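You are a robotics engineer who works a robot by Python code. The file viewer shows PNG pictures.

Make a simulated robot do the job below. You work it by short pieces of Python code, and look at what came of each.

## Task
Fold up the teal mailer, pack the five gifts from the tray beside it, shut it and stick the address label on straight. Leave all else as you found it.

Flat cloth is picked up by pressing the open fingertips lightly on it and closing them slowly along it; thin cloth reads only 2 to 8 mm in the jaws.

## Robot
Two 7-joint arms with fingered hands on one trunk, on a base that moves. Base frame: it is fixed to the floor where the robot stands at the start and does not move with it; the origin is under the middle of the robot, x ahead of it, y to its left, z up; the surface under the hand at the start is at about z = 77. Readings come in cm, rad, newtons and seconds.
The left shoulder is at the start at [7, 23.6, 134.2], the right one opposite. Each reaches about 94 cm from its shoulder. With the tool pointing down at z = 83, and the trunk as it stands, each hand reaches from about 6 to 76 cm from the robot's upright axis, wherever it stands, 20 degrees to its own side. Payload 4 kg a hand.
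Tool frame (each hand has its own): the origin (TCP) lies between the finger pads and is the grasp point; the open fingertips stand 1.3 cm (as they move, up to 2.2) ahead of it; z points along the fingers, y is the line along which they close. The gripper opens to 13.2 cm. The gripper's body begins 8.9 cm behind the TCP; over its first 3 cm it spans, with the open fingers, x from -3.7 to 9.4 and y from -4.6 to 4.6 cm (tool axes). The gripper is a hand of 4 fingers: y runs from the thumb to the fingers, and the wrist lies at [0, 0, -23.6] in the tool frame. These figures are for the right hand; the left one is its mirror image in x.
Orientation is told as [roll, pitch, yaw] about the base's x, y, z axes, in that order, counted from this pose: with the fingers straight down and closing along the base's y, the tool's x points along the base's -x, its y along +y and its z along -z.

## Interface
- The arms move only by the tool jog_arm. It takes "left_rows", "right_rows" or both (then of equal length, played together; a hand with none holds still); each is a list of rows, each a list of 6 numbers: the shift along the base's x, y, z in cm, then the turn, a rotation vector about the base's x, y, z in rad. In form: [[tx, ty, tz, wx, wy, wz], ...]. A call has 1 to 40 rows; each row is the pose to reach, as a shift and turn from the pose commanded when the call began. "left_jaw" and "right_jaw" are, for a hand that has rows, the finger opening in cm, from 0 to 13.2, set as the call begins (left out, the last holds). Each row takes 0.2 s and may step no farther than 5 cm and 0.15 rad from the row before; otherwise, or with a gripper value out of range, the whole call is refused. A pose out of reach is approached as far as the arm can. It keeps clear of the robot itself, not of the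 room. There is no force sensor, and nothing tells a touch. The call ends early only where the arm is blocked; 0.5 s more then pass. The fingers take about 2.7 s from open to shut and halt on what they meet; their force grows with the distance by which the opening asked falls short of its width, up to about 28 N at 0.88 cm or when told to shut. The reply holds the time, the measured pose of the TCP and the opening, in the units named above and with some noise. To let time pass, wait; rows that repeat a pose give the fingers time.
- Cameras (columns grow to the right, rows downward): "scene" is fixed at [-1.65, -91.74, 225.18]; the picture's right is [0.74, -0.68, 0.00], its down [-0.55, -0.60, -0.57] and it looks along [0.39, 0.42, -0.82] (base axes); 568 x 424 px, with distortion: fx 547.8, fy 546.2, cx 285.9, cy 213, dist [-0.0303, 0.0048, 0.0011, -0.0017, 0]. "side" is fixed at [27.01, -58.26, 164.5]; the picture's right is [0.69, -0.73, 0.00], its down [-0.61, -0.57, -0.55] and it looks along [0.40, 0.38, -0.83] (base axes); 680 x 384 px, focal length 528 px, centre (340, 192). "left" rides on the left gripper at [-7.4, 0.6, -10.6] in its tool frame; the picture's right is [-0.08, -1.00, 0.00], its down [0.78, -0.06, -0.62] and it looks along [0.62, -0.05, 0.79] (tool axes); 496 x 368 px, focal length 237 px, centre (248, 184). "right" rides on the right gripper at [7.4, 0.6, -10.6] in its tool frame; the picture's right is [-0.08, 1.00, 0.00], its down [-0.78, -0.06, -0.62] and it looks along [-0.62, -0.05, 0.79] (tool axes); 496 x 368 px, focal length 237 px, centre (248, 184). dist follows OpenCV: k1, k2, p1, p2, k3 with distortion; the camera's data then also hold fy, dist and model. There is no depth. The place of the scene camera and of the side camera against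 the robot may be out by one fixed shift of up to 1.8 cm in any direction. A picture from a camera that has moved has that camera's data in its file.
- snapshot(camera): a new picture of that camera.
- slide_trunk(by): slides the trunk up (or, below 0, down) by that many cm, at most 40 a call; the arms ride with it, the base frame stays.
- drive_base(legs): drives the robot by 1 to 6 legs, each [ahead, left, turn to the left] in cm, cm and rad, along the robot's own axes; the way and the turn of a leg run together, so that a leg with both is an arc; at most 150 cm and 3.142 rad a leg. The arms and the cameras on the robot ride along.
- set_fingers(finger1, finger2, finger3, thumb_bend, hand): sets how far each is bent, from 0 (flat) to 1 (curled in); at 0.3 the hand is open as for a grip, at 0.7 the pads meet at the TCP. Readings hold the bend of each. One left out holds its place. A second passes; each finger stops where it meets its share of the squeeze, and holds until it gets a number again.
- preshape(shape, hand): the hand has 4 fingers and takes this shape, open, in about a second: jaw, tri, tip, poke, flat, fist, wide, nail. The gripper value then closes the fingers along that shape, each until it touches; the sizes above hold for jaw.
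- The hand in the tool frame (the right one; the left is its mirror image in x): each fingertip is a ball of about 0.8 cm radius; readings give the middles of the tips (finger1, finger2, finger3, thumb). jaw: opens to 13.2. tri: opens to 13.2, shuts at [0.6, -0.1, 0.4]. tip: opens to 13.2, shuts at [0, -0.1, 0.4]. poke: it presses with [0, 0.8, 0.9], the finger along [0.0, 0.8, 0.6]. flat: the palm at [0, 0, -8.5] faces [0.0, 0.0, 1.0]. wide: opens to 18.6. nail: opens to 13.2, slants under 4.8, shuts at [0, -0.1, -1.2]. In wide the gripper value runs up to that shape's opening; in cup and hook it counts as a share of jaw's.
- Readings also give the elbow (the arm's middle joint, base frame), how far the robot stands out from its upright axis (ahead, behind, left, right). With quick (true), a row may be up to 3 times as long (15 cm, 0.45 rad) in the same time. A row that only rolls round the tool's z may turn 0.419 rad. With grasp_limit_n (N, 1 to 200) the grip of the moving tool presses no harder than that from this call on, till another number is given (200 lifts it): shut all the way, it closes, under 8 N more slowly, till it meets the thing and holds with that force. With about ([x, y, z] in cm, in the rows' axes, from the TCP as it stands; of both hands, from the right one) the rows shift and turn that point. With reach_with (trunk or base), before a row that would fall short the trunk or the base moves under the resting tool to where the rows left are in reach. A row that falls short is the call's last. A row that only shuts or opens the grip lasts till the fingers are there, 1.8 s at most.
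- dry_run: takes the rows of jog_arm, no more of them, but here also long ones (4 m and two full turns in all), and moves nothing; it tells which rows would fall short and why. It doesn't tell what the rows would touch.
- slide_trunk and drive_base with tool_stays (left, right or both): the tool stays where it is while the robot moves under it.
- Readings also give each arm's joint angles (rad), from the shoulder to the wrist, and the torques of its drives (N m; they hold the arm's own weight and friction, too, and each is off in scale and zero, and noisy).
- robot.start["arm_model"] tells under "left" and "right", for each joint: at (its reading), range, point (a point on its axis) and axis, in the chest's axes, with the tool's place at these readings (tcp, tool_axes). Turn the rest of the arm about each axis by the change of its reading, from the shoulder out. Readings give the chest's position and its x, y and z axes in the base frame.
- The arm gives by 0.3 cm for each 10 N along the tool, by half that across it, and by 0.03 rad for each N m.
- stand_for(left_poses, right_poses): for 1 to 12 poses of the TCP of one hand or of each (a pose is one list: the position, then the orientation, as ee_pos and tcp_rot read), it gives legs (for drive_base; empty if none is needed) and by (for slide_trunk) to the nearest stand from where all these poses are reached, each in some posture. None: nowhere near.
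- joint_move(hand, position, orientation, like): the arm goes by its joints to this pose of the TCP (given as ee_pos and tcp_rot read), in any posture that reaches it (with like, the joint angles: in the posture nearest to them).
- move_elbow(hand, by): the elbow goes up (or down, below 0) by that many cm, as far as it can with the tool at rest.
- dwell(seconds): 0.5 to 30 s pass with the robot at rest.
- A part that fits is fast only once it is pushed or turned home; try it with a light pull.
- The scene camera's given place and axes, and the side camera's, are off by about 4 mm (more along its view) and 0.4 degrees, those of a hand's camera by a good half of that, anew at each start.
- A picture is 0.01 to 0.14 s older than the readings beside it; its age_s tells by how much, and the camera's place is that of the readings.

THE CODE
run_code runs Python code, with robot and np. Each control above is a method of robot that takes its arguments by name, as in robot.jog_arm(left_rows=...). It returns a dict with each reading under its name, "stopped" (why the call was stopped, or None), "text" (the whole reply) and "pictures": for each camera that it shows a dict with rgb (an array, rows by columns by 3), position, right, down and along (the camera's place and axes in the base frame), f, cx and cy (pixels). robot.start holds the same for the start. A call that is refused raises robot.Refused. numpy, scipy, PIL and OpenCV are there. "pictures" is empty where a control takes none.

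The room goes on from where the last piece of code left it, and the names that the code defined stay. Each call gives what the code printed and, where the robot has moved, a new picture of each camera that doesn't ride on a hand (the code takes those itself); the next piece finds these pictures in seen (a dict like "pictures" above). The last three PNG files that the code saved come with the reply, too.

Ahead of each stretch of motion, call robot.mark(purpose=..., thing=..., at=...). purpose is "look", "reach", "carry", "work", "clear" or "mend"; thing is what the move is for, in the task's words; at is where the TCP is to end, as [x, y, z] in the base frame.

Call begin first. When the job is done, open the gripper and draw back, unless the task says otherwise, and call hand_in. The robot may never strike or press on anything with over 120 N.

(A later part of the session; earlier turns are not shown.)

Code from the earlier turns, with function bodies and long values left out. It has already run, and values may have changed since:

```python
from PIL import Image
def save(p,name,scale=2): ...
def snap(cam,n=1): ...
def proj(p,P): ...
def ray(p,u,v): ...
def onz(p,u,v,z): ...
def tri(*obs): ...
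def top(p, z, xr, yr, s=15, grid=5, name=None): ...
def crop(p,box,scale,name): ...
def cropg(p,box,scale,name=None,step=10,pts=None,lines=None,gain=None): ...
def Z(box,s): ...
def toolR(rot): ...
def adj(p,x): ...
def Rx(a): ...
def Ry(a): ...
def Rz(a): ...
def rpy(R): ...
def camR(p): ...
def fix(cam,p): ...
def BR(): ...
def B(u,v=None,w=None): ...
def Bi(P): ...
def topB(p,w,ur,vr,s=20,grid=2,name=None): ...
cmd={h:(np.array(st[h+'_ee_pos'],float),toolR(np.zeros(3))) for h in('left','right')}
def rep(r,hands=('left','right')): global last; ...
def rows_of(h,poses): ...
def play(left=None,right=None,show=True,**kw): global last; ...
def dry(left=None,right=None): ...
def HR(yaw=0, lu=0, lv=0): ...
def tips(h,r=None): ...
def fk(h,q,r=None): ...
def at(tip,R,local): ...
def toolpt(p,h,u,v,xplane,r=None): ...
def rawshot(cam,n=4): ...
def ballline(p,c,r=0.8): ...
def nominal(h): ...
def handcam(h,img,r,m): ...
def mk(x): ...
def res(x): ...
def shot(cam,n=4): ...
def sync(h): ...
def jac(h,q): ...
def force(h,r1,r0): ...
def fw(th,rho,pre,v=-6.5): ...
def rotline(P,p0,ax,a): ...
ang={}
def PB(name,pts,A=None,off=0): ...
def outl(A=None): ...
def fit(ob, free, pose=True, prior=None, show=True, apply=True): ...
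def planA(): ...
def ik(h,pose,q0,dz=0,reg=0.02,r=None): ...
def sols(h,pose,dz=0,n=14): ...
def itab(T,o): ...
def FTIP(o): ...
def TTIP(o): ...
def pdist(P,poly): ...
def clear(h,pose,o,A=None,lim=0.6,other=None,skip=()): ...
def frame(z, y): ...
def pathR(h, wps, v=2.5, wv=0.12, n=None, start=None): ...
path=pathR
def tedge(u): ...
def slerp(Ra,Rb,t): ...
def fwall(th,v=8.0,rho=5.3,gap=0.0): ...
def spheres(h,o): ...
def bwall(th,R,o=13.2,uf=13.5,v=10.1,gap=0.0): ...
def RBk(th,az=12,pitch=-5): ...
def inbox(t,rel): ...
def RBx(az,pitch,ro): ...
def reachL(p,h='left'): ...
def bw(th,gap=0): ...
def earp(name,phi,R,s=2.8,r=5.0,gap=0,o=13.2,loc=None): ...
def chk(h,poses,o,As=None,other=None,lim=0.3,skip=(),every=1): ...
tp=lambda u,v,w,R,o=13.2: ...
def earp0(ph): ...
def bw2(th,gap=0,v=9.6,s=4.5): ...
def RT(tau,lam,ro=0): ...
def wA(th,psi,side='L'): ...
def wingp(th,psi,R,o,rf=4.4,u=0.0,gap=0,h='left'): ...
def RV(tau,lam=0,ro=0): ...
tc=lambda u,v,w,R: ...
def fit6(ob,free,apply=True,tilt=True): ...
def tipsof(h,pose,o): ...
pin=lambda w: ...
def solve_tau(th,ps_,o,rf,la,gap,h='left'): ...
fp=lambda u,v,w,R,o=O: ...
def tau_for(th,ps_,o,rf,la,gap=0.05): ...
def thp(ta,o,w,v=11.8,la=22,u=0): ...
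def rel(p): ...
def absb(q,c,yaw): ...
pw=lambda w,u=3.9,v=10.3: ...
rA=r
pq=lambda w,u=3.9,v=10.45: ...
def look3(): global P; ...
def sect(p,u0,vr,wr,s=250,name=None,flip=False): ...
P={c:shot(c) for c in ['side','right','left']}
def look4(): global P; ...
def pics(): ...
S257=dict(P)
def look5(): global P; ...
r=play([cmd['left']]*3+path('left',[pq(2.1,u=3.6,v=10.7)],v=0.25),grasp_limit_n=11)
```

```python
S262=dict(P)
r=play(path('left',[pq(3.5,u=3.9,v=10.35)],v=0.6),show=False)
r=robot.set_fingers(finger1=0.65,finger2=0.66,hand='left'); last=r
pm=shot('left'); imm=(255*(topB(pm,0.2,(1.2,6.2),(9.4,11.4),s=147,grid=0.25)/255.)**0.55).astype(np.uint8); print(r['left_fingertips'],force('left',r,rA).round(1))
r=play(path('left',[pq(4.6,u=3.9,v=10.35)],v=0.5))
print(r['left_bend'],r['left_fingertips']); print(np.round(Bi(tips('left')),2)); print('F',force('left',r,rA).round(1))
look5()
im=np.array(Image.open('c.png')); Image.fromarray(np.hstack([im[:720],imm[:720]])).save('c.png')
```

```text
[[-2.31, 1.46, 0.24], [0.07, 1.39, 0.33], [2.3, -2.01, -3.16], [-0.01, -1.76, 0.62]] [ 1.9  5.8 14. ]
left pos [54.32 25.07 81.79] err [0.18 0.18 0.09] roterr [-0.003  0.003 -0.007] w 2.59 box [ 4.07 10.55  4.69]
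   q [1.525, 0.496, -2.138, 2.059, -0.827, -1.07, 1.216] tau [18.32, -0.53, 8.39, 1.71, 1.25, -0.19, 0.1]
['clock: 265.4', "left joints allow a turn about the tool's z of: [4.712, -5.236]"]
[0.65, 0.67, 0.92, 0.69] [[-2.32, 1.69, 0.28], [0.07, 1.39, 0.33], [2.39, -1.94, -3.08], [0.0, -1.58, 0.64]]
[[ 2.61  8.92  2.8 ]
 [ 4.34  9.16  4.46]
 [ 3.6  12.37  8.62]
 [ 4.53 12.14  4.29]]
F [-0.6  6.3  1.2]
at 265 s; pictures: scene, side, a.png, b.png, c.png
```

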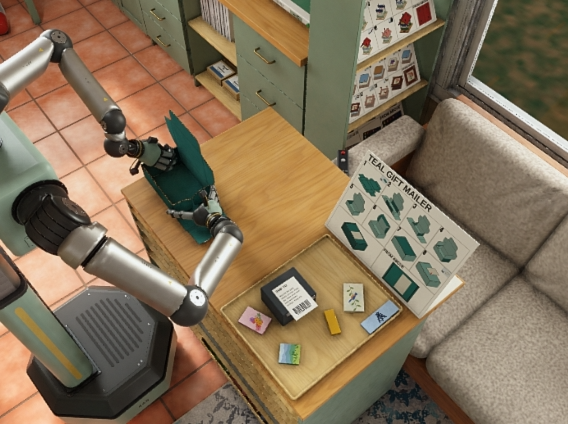

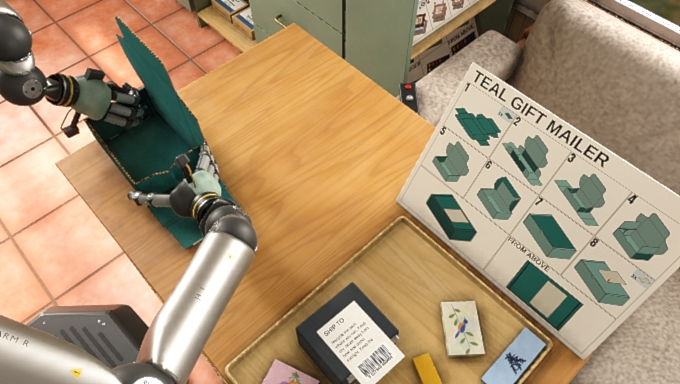

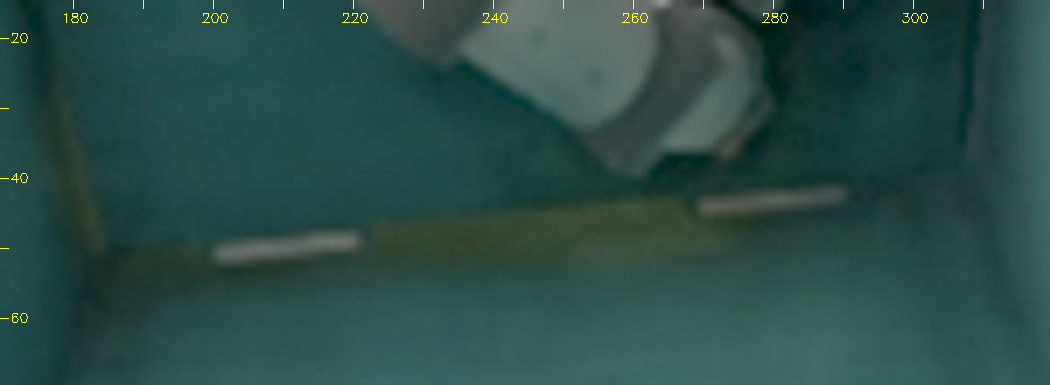

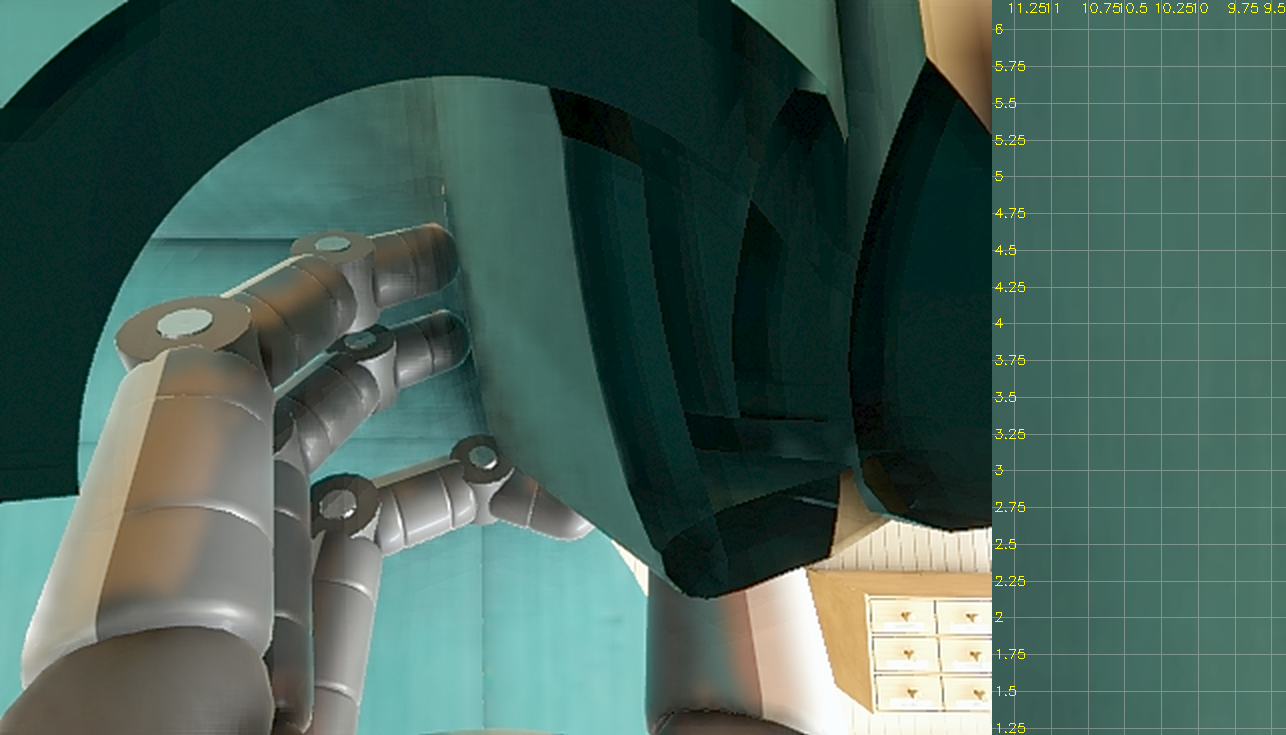

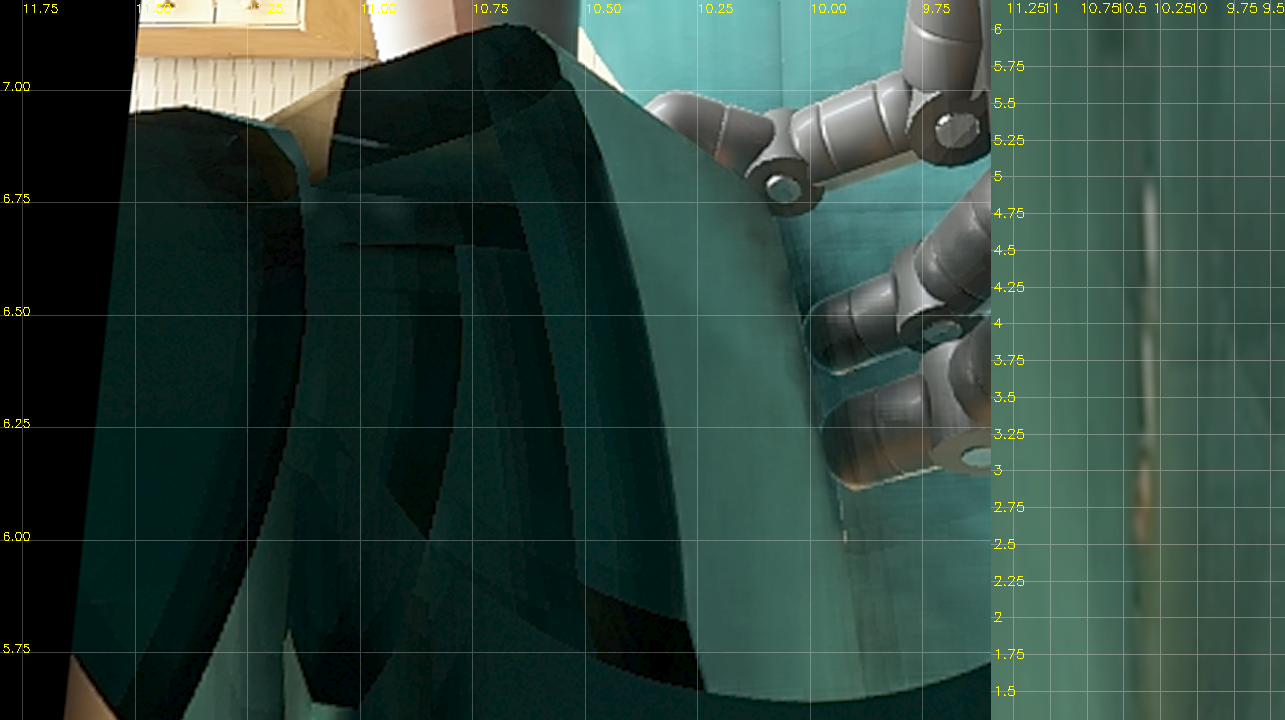

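```python
S265=dict(P); p=P['left']
def rays(p,pts):
    d=np.array([np.array(p['along'])+(x-p['cx'])/p['f']*np.array(p['right'])+(y-p['cy'])/p['f']*np.array(p['down']) for x,y in pts]); return (d/np.linalg.norm(d,axis=1)[:,None])@BR()
def cone(p,pts2):
    d=rays(p,np.array(pts2)/2-0.25); n=np.linalg.lstsq(d,np.ones(len(d)),rcond=None)[0]; return n/np.linalg.norm(n),1/np.linalg.norm(n)
print('outer face',cone(p,[(0,107),(60,50),(130,0),(735,0),(780,42),(815,82)]))
print('inner face',cone(p,[(79,490),(82,400),(110,310),(170,205),(280,118),(440,76),(550,88),(630,118)]))
print('outer wall end',rays(p,np.array([(930,58),(960,92),(990,132)])/2)[:,0])
print('inner wall end',rays(p,np.array([(563,135),(600,147),(640,168)])/2)[:,0])
cropg(p,(250,20,496,320),4,'a.png',gain=0.4,step=20)
cropg(S257['left'],(330,40,496,368),4,'b.png',gain=0.4,step=20)
cropg(P['right'],(40,0,440,260),3,'c.png',gain=0.6)
```

```text
outer face (array([ 0.998, -0.024, -0.049]), np.float64(0.670110497602295))
inner face (array([ 1.   , -0.009, -0.008]), np.float64(0.7899328163129227))
outer wall end [0.58  0.579 0.579]
inner wall end [0.827 0.825 0.824]
at 265 s; pictures: a.png, b.png, c.png
```

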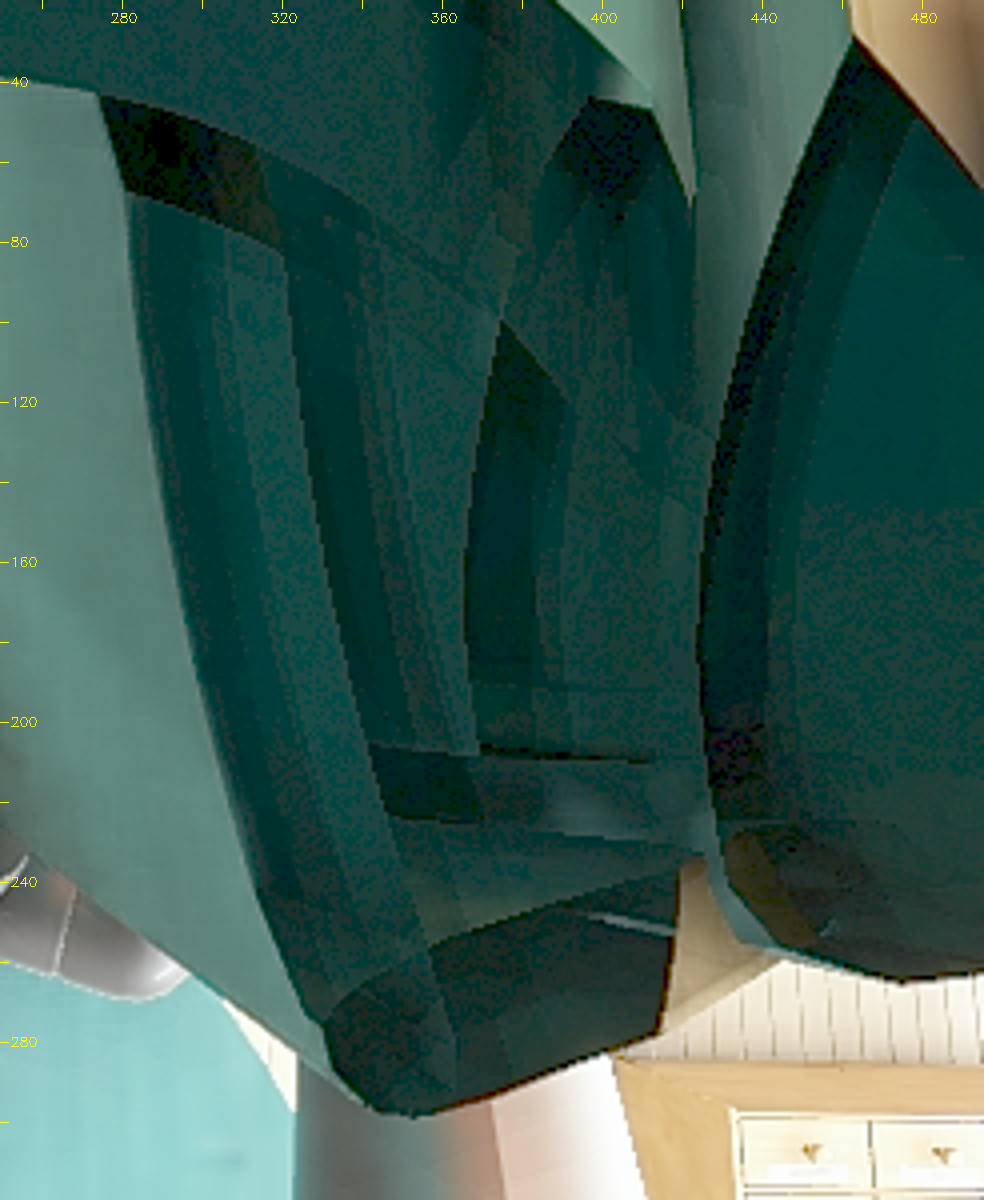

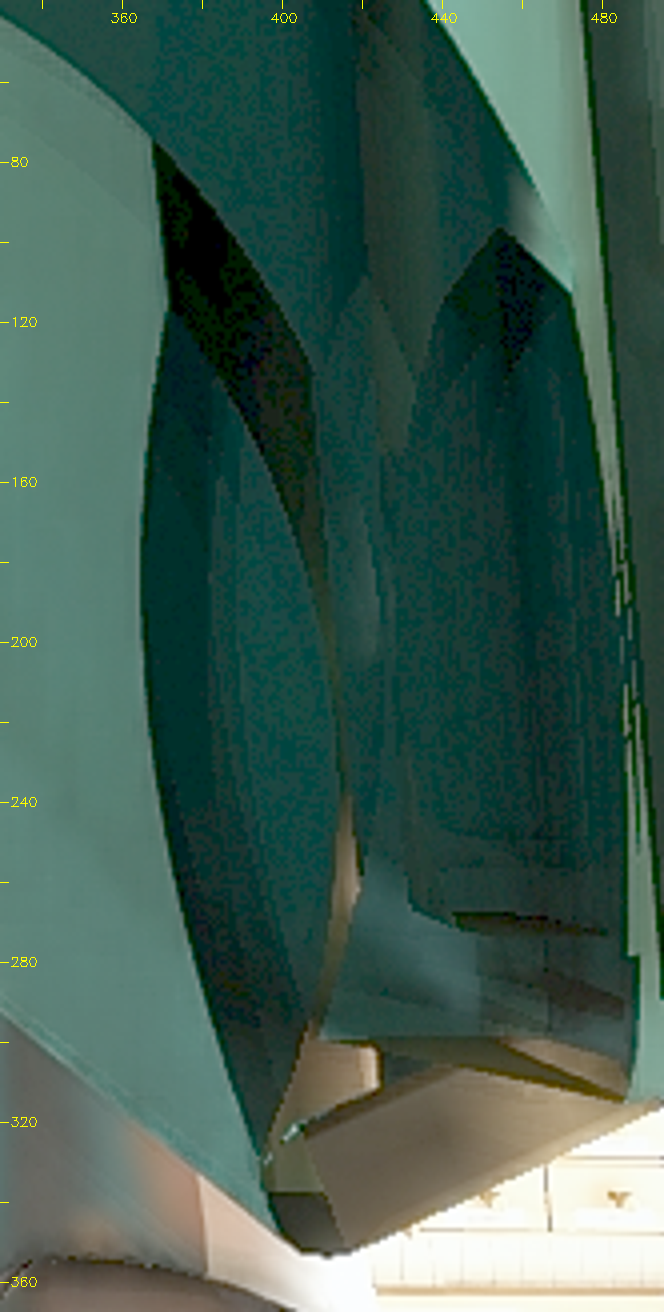

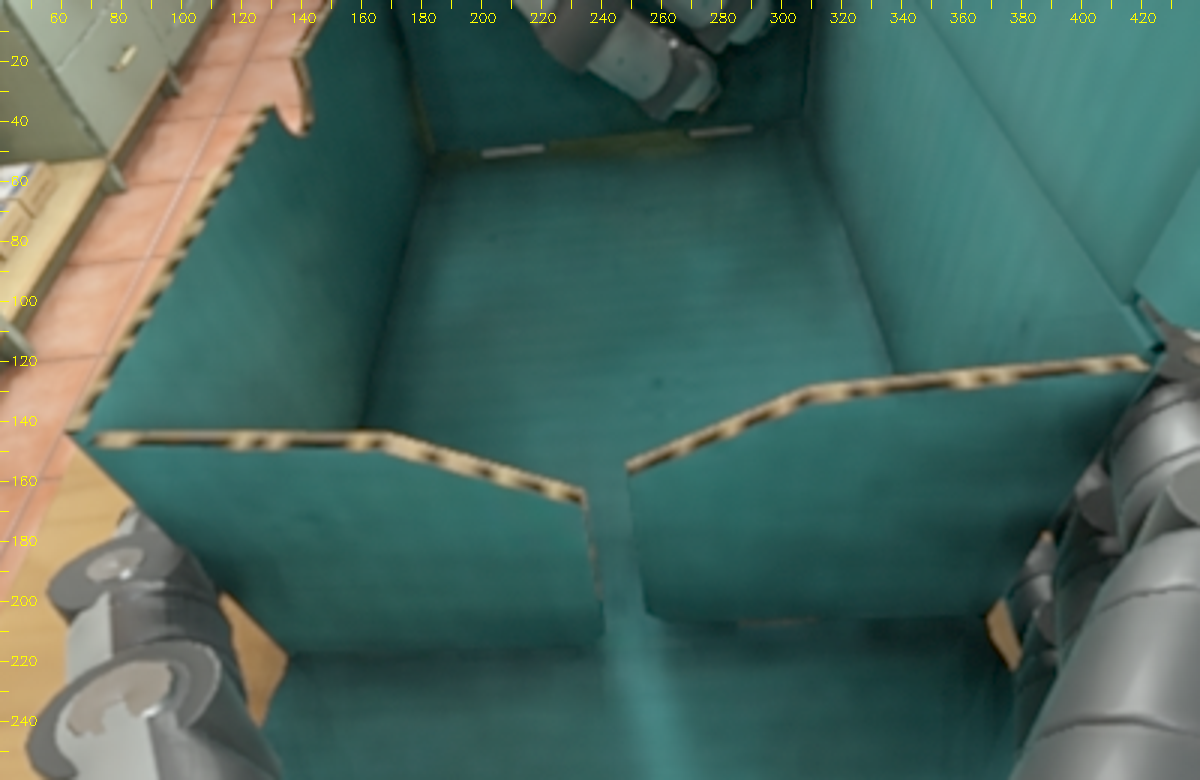

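```python
p=P['right']; zr=Z((40,0),3)
ob=[(p,zr(72,433),'F',[(-13.5,-10.5)]),(p,zr(292,652),'F',[(-7.1,-10.55)]),(p,zr(1160,345),'Bk',[(13.45,-10.5)]),(p,zr(985,613),'Bk',[(7.1,-10.55)]),
(p,zr(584,497),'eFR',[(-11.65,-16.95)]),(p,zr(603,630),'eFR',[(-7.7,-16.95)]),(p,zr(628,467),'eBR',[(11.65,-16.95)]),(p,zr(648,610),'eBR',[(7.7,-16.95)]),
(p,zr(390,440),'eFR',[(-13.05,-14.5)]),(p,zr(808,393),'eBR',[(13.05,-14.5)]),(p,zr(270,108),'F',[(-13.5,-1.1)]),(p,zr(297,58),'F',[(-13.5,1.1)]),
(p,zr(400,280),'floor',[(-6.82,10.2),(-6.82,-10)]),(p,zr(372,400),'floor',[(-6.82,10.2),(-6.82,-10)]),(p,zr(890,360),'floor',[(6.82,10.2),(6.82,-10)]),(p,zr(830,200),'floor',[(6.82,10.2),(6.82,-10)]),
(p,zr(1050,215),'Bk',[(13.45,10),(13.45,-10)]),(p,zr(940,68),'Bk',[(13.45,10),(13.45,-10)]),(p,zr(513,151),'iL',[(-3.7,24.4)]),(p,zr(720,131),'iL',[(3.7,24.4)])]
ang.update(sL=69,iL=99,oL=90)
c,Rb=fit6(ob,['F','Bk','eFR','eBR'],apply=False); print(Bi(c))
print(np.round((tips('right')-c)@Rb,2)); print(np.round((tips('left')-c)@Rb,2))
ps=shot('side',6); cropg(ps,(60,0,260,260),4,'a.png',gain=0.6)
cropg(p,(330,60,496,260),5,'b.png',gain=0.7)
```

```text
c [49.09 15.4  77.71] yaw -5.99 roll,pitch [-2.4 -0.7] {'F': 91.7, 'Bk': 91.1, 'eFR': 89.0, 'eBR': 92.3} res [ 1.9 -0.5  0.2  2.4 -4.5  0.6  0.1  1.3 -0.6  0.4  0.3 -0.3  0.6  1.9  0.8 -0.8 -0.8 -0.5 -0.4 -0.9  0.1 -1.3 -0.2  0.6 -0.3  0.  -1.8  0.  -0.3  0.   0.5  0.   1.5  0.   3.9  0.  -1.   0.9 -0.2  0.4]
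[-0.126  0.385  0.608]
[[ 8.2  -8.54  4.77]
 [ 8.15 -9.17  2.62]
 [ 8.11 -9.95  0.26]
 [-7.99 -9.27  2.82]]
[[ 2.76  8.44  2.52]
 [ 4.51  8.6   4.17]
 [ 3.83 11.63  8.47]
 [ 4.7  11.58  4.12]]
at 265 s; pictures: a.png, b.png
```

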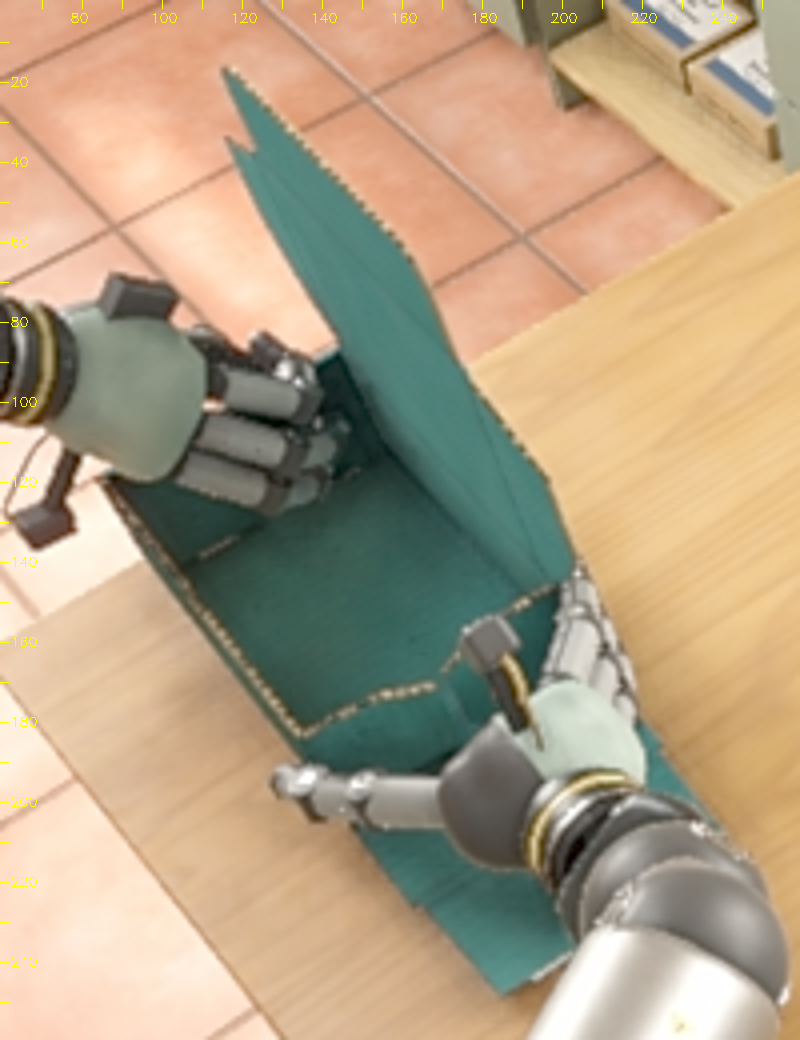

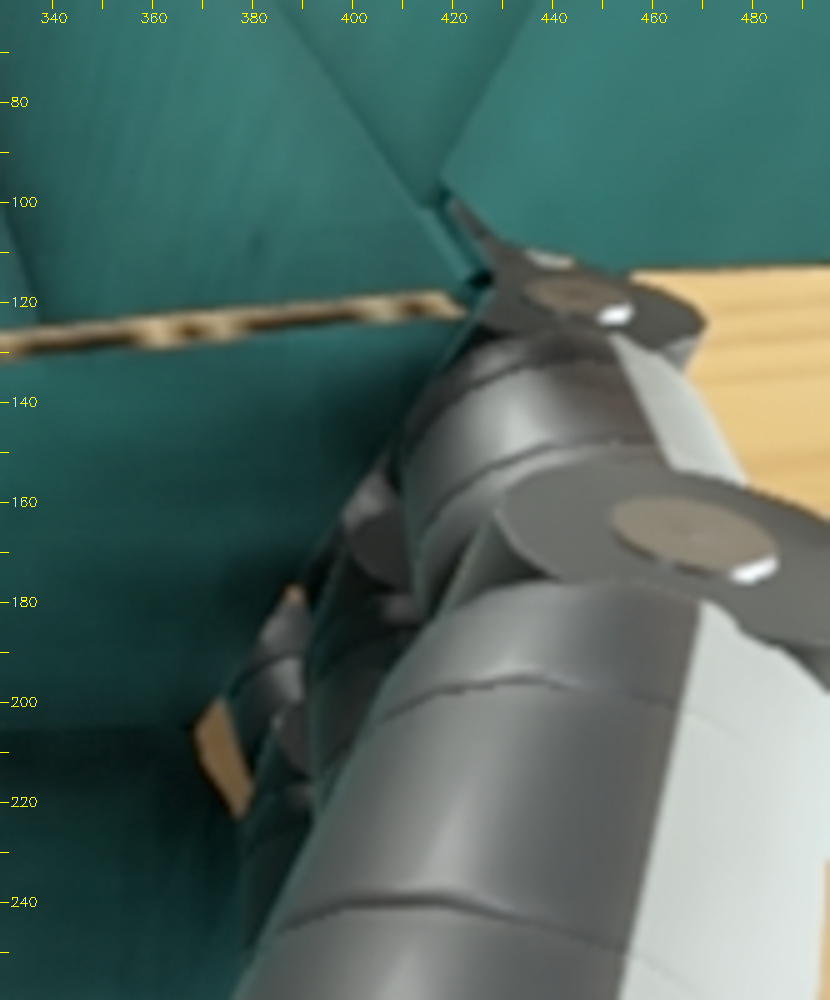

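```python
r=play(path('left',[pq(4.5,u=3.8,v=10.6)],n=4),[cmd['right']]*4,right_jaw=15.4)
print(r['left_bend'],r['left_fingertips']); print(np.round(Bi(tips('left')),2)); print(np.round(Bi(tips('right')),2)); print('F',force('left',r,rA).round(1))
P={c:shot(c,6) for c in ['side','right','left']}
cropg(P['right'],(40,0,440,260),3,'a.png',gain=0.6)
cropg(P['side'],(60,0,260,260),4,'b.png',gain=0.6)
Image.fromarray((255*(P['left']['rgb']/255.)**0.5).astype(np.uint8)).resize((992,736),Image.LANCZOS).save('c.png')
```

```text
left pos [54.05 25.3  81.69] err [-0.01  0.15  0.09] roterr [-0.004  0.002 -0.007] w 2.36 box [ 3.77 10.75  4.59]
   q [1.531, 0.492, -2.155, 2.063, -0.81, -1.073, 1.216] tau [18.79, 1.33, 7.9, 0.61, 0.43, -0.59, 0.13]
right pos [48.22  6.21 80.63] err [-0.12 -0.14 -0.07] roterr [0.002 0.004 0.006] w 15.46 box [-0.03 -8.85  3.53]
   q [0.506, 0.897, -0.983, 1.616, -0.651, 0.52, 2.075] tau [13.76, 6.66, 9.61, 3.83, 1.27, 0.38, 0.01]
['clock: 267.0', "left joints allow a turn about the tool's z of: [4.538, -5.236]", "right joints allow a turn about the tool's z of: [1.222, -5.76]"]
[0.66, 0.67, 0.92, 0.69] [[-2.32, 1.69, 0.28], [0.07, 1.39, 0.33], [2.39, -1.94, -3.08], [0.03, -1.35, 0.55]]
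[[ 2.31  9.12  2.7 ]
 [ 4.04  9.36  4.36]
 [ 3.31 12.57  8.52]
 [ 4.19 12.1   4.26]]
[[ 8.46 -8.33  5.72]
 [ 8.46 -9.01  3.53]
 [ 8.53 -9.78  1.35]
 [-8.67 -9.12  3.64]]
F [-0.5  2.2 -0.1]
at 267 s; pictures: scene, side, a.png, b.png, c.png
```

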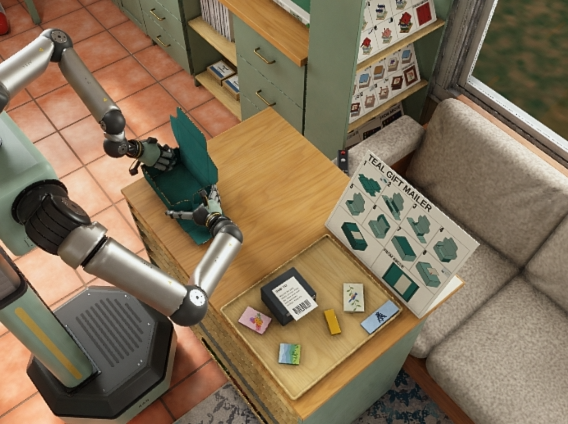

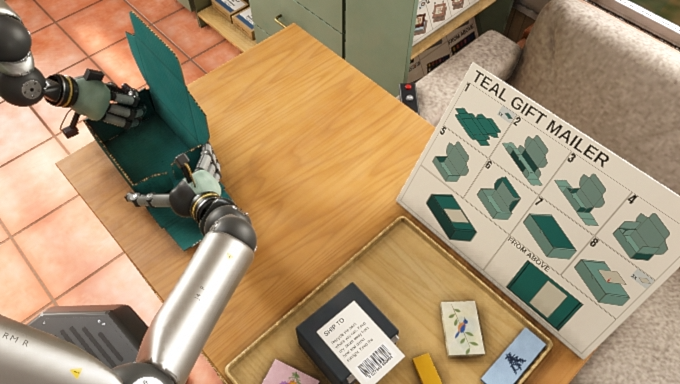

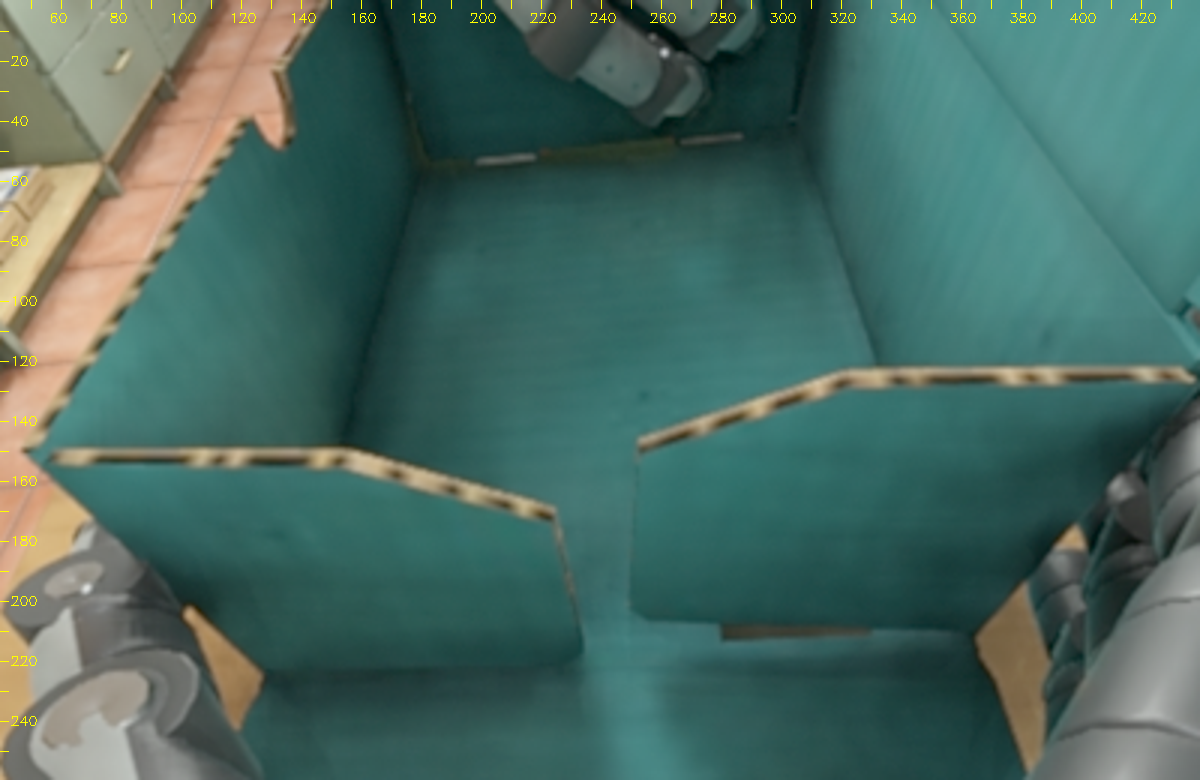

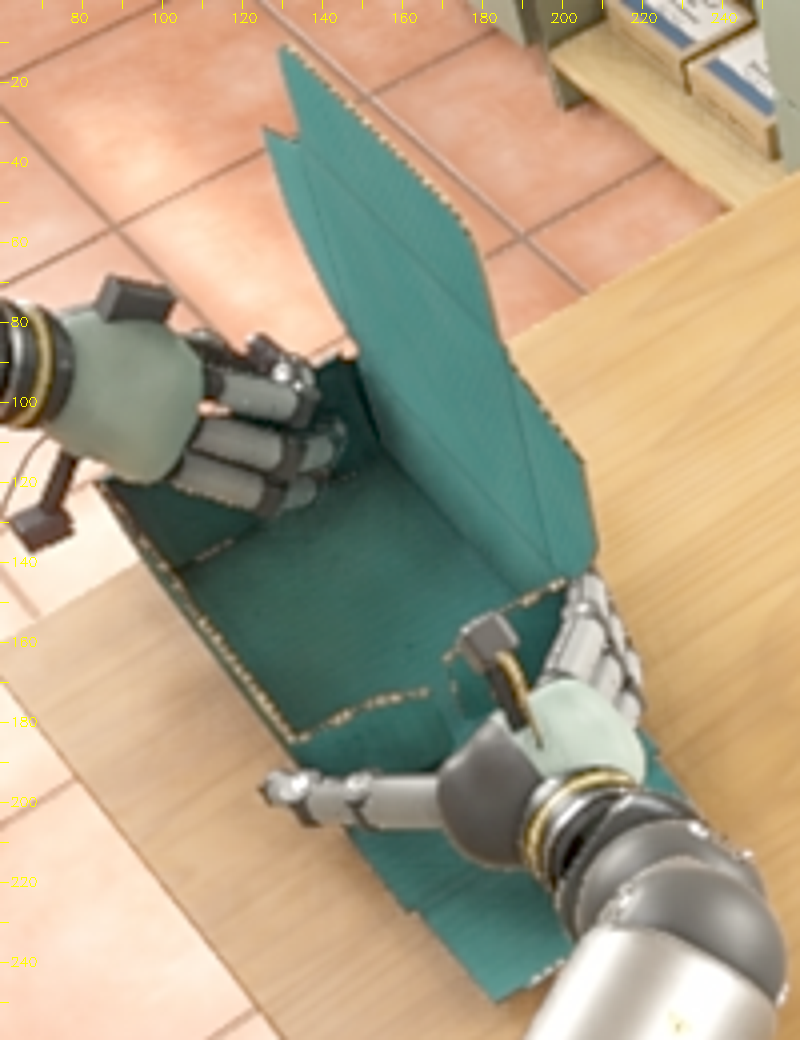

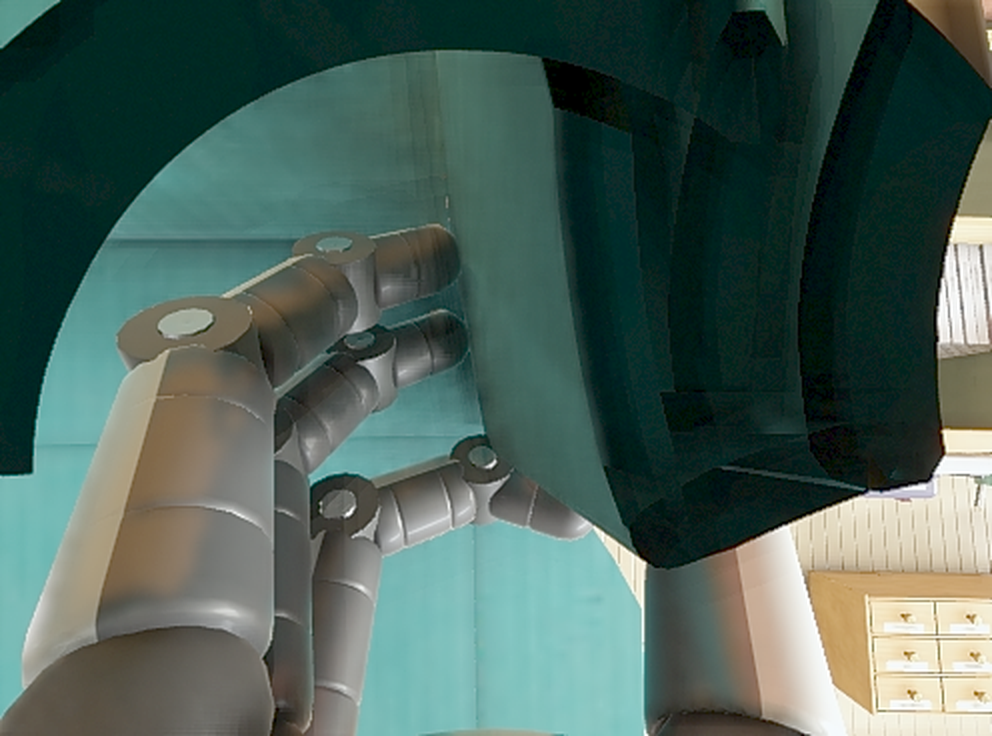

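```python
S267=dict(P); p=P['left']
print('inner face',cone(p,[(33,470),(38,380),(70,268),(130,180),(250,88),(430,50),(543,58),(620,82)]))
print('outer wall end',rays(p,np.array([(910,2),(950,45),(990,92)])/2)[:,0])
print('inner wall end',rays(p,np.array([(554,107),(590,118),(632,134)])/2)[:,0])
p=P['right']
ob=[(p,zr(32,450),'F',[(-13.5,-10.5)]),(p,zr(266,672),'F',[(-7.1,-10.55)]),(p,zr(975,632),'Bk',[(7.1,-10.55)]),
(p,zr(555,514),'eFR',[(-11.65,-16.95)]),(p,zr(582,648),'eFR',[(-7.7,-16.95)]),(p,zr(638,445),'eBR',[(11.65,-16.95)]),(p,zr(632,606),'eBR',[(7.7,-16.95)]),
(p,zr(352,456),'eFR',[(-13.05,-14.5)]),(p,zr(845,377),'eBR',[(13.05,-14.5)]),(p,zr(250,120),'F',[(-13.5,-1.1)]),(p,zr(278,68),'F',[(-13.5,1.1)]),
(p,zr(385,290),'floor',[(-6.82,10.2),(-6.82,-10)]),(p,zr(347,435),'floor',[(-6.82,10.2),(-6.82,-10)]),(p,zr(874,360),'floor',[(6.82,10.2),(6.82,-10)]),(p,zr(822,200),'floor',[(6.82,10.2),(6.82,-10)]),
(p,zr(1100,220),'Bk',[(13.45,10),(13.45,-10)]),(p,zr(975,60),'Bk',[(13.45,10),(13.45,-10)]),(p,zr(507,160),'iL',[(-3.7,24.4)]),(p,zr(711,139),'iL',[(3.7,24.4)])]
c,Rb=fit6(ob,['F','Bk','eFR','eBR'],apply=False); print(Bi(c))
print(np.round((tips('right')-c)@Rb,2)); print(np.round((tips('left')-c)@Rb,2))
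cropg(p,(0,120,166,320),5,'b.png',gain=0.7)
cropg(S267['left'],(250,0,496,300),4,'a.png',gain=0.4,step=20);
```

```text
inner face (array([ 0.999, -0.03 , -0.018]), np.float64(0.7680973432536761))
outer wall end [0.561 0.563 0.563]
inner wall end [0.804 0.804 0.801]
c [48.7  14.97 77.58] yaw -6.45 roll,pitch [-2.7 -1.1] {'F': 92.1, 'Bk': 84.1, 'eFR': 89.3, 'eBR': 92.0} res [ 0.6 -0.3  0.5  1.2 -0.2  0.6 -0.6  0.6  0.2 -0.7 -0.1  2.   0.2 -0.7 -0.3 -0.   0.2 -1.4 -0.1 -1.9  0.2  0.5  0.6  0.  -1.2  0.   0.7  0.  -0.1  0.  -0.7  0.   0.6  0.  -1.9  0.6  0.3  0.1]
[-0.466 -0.088  0.485]
[[ 9.08 -8.41  4.67]
 [ 9.04 -8.99  2.45]
 [ 9.08 -9.65  0.24]
 [-8.08 -9.24  2.87]]
[[ 2.76  9.12  2.6 ]
 [ 4.52  9.29  4.24]
 [ 3.83 12.29  8.56]
 [ 4.64 12.03  4.27]]
at 267 s; pictures: b.png, a.png
```

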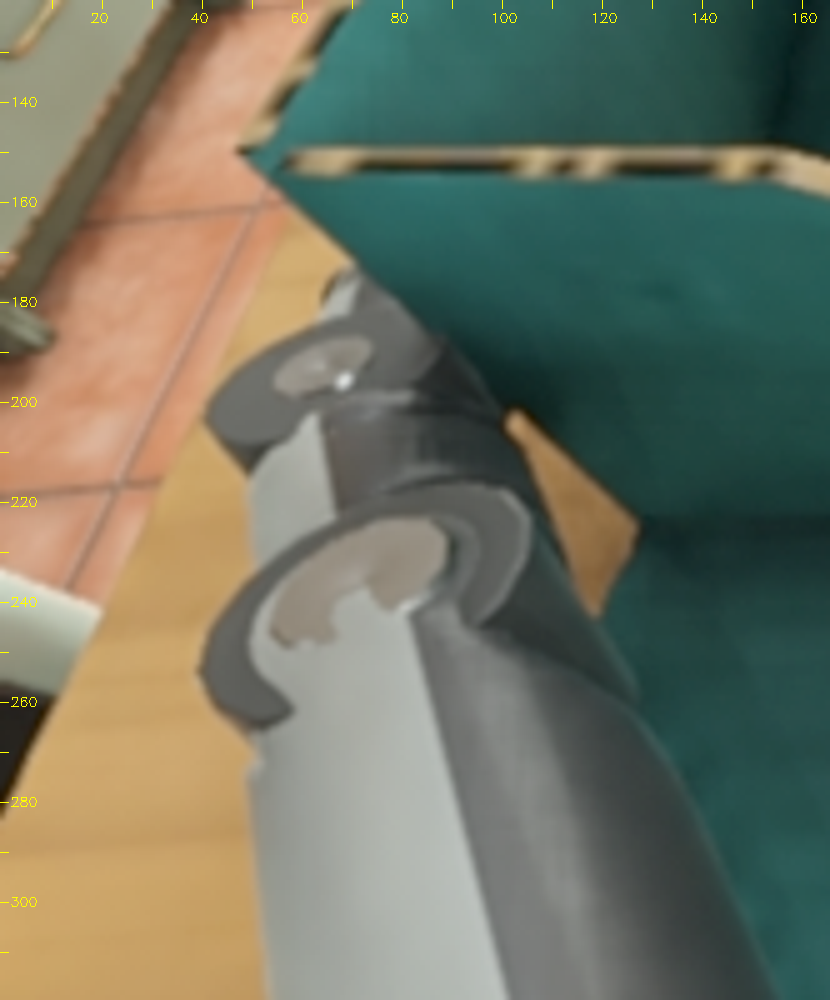

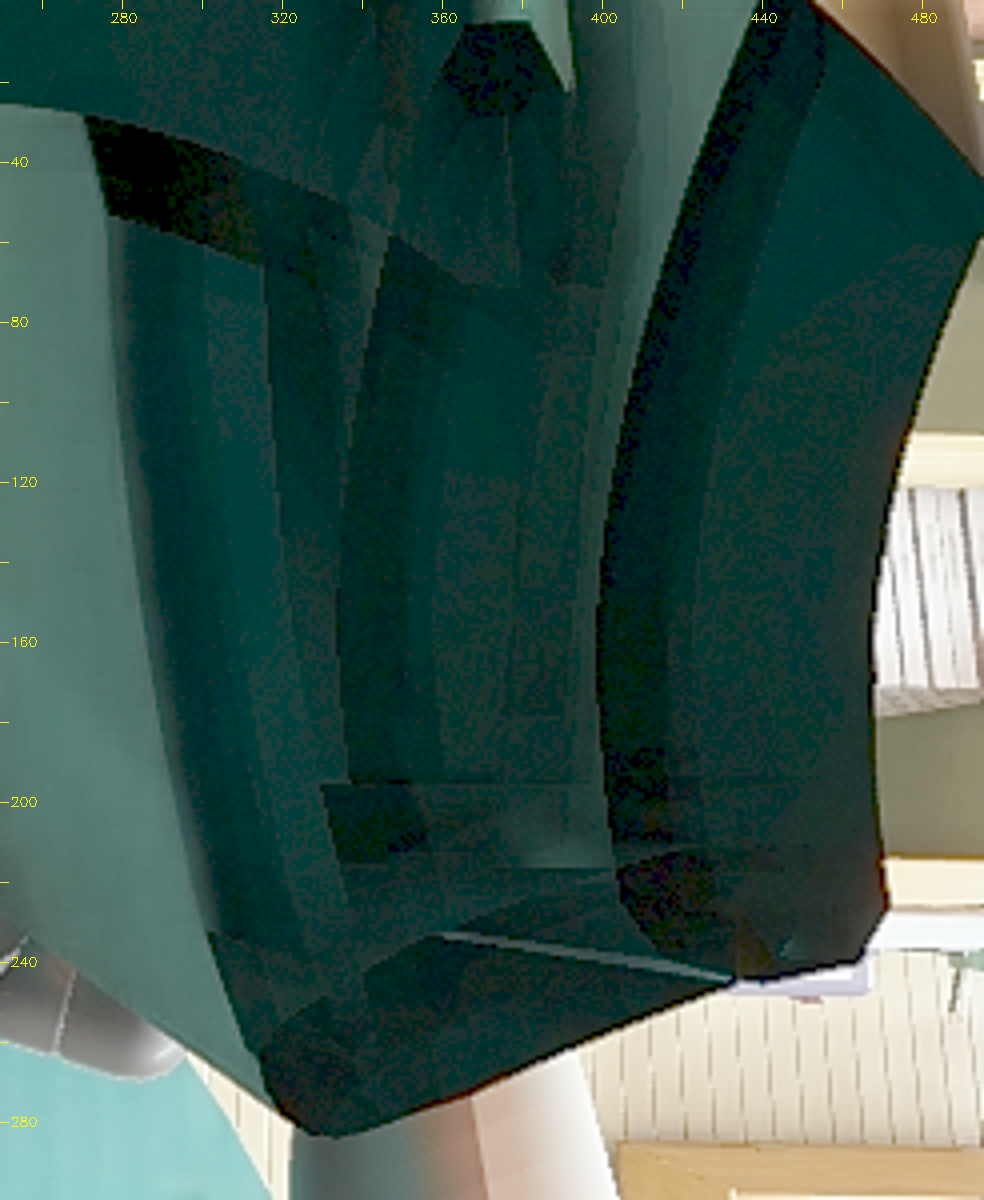

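```python
r=play(None,[cmd['right']]*4,right_jaw=17.6); rep(r,['left'])
print(np.round(Bi(tips('right')),2)); print('F',force('left',r,rA).round(1))
P={c:shot(c,6) for c in ['side','right','left']}
cropg(P['right'],(10,0,490,260),2.5,'a.png',gain=0.6,step=20)
cropg(P['side'],(60,0,260,260),4,'b.png',gain=0.6)
Image.fromarray((255*(P['left']['rgb']/255.)**0.5).astype(np.uint8)).resize((992,736),Image.LANCZOS).save('c.png')
```

```text
right pos [48.24  6.22 80.63] err [-0.1  -0.13 -0.07] roterr [0.002 0.004 0.004] w 17.66 box [-0.01 -8.84  3.53]
   q [0.506, 0.899, -0.981, 1.616, -0.651, 0.518, 2.075] tau [13.61, 7.06, 9.33, 3.48, 1.1, 0.42, -0.05]
['clock: 268.4', "right joints allow a turn about the tool's z of: [1.222, -5.76]"]
left pos [54.03 25.27 81.68] err [-0.03  0.12  0.08] roterr [-0.004  0.002 -0.007] w 2.32 box [ 3.76 10.71  4.58]
   q [1.531, 0.492, -2.155, 2.063, -0.808, -1.073, 1.216] tau [19.35, 1.26, 7.67, 0.41, 0.38, -0.68, 0.16]
['clock: 268.4', "right joints allow a turn about the tool's z of: [1.222, -5.76]"]
[[  9.61  -8.94   6.  ]
 [  9.5   -9.77   3.72]
 [  9.55 -10.41   1.57]
 [ -9.84  -9.96   3.88]]
F [-0.8  1.9 -0.4]
Traceback (most recent call last):
  File "code161", line 5, in <module>
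    cropg(P['right'],(10,0,490,260),2.5,'a.png',gain=0.6,step=20)
    ~~~~~^^^^^^^^^^^^^^^^^^^^^^^^^^^^^^^^^^^^^^^^^^^^^^^^^^^^^^^^
  File "code5", line 6, in cropg
    im=Image.fromarray(a).crop(box); im=np.array(im.resize((im.width*scale,im.height*scale),Image.BICUBIC))
                                                 ~~~~~~~~~^^^^^^^^^^^^^^^^^^^^^^^^^^^^^^^^^^^^^^^^^^^^^^^^
TypeError: 'float' object cannot be interpreted as an integer
at 268 s; pictures: scene, side
```

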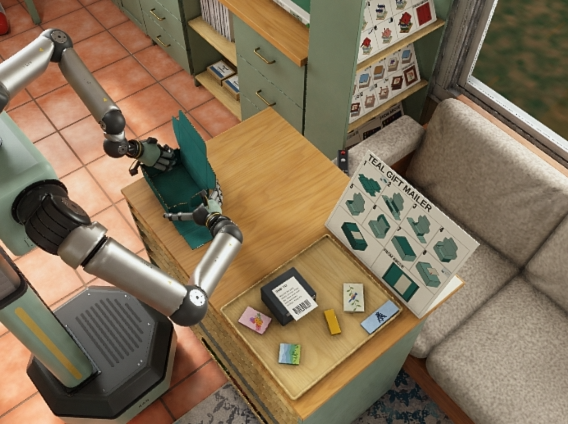

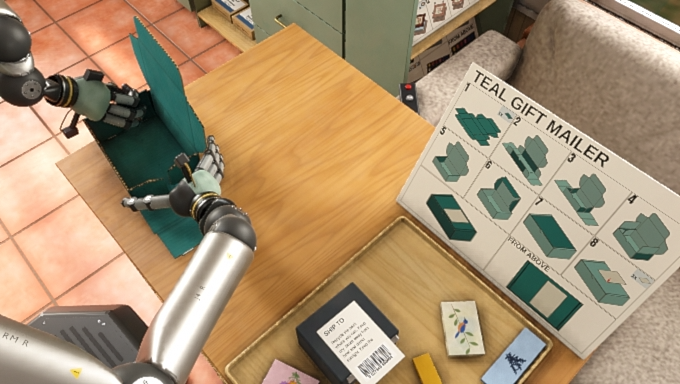

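```python
cropg(P['right'],(0,0,440,280),3,'a.png',gain=0.6,step=20)
cropg(P['side'],(60,0,260,260),4,'b.png',gain=0.6)
Image.fromarray((255*(P['left']['rgb']/255.)**0.5).astype(np.uint8)).resize((992,736),Image.LANCZOS).save('c.png')
```

```text
at 268 s; pictures: a.png, b.png, c.png
```

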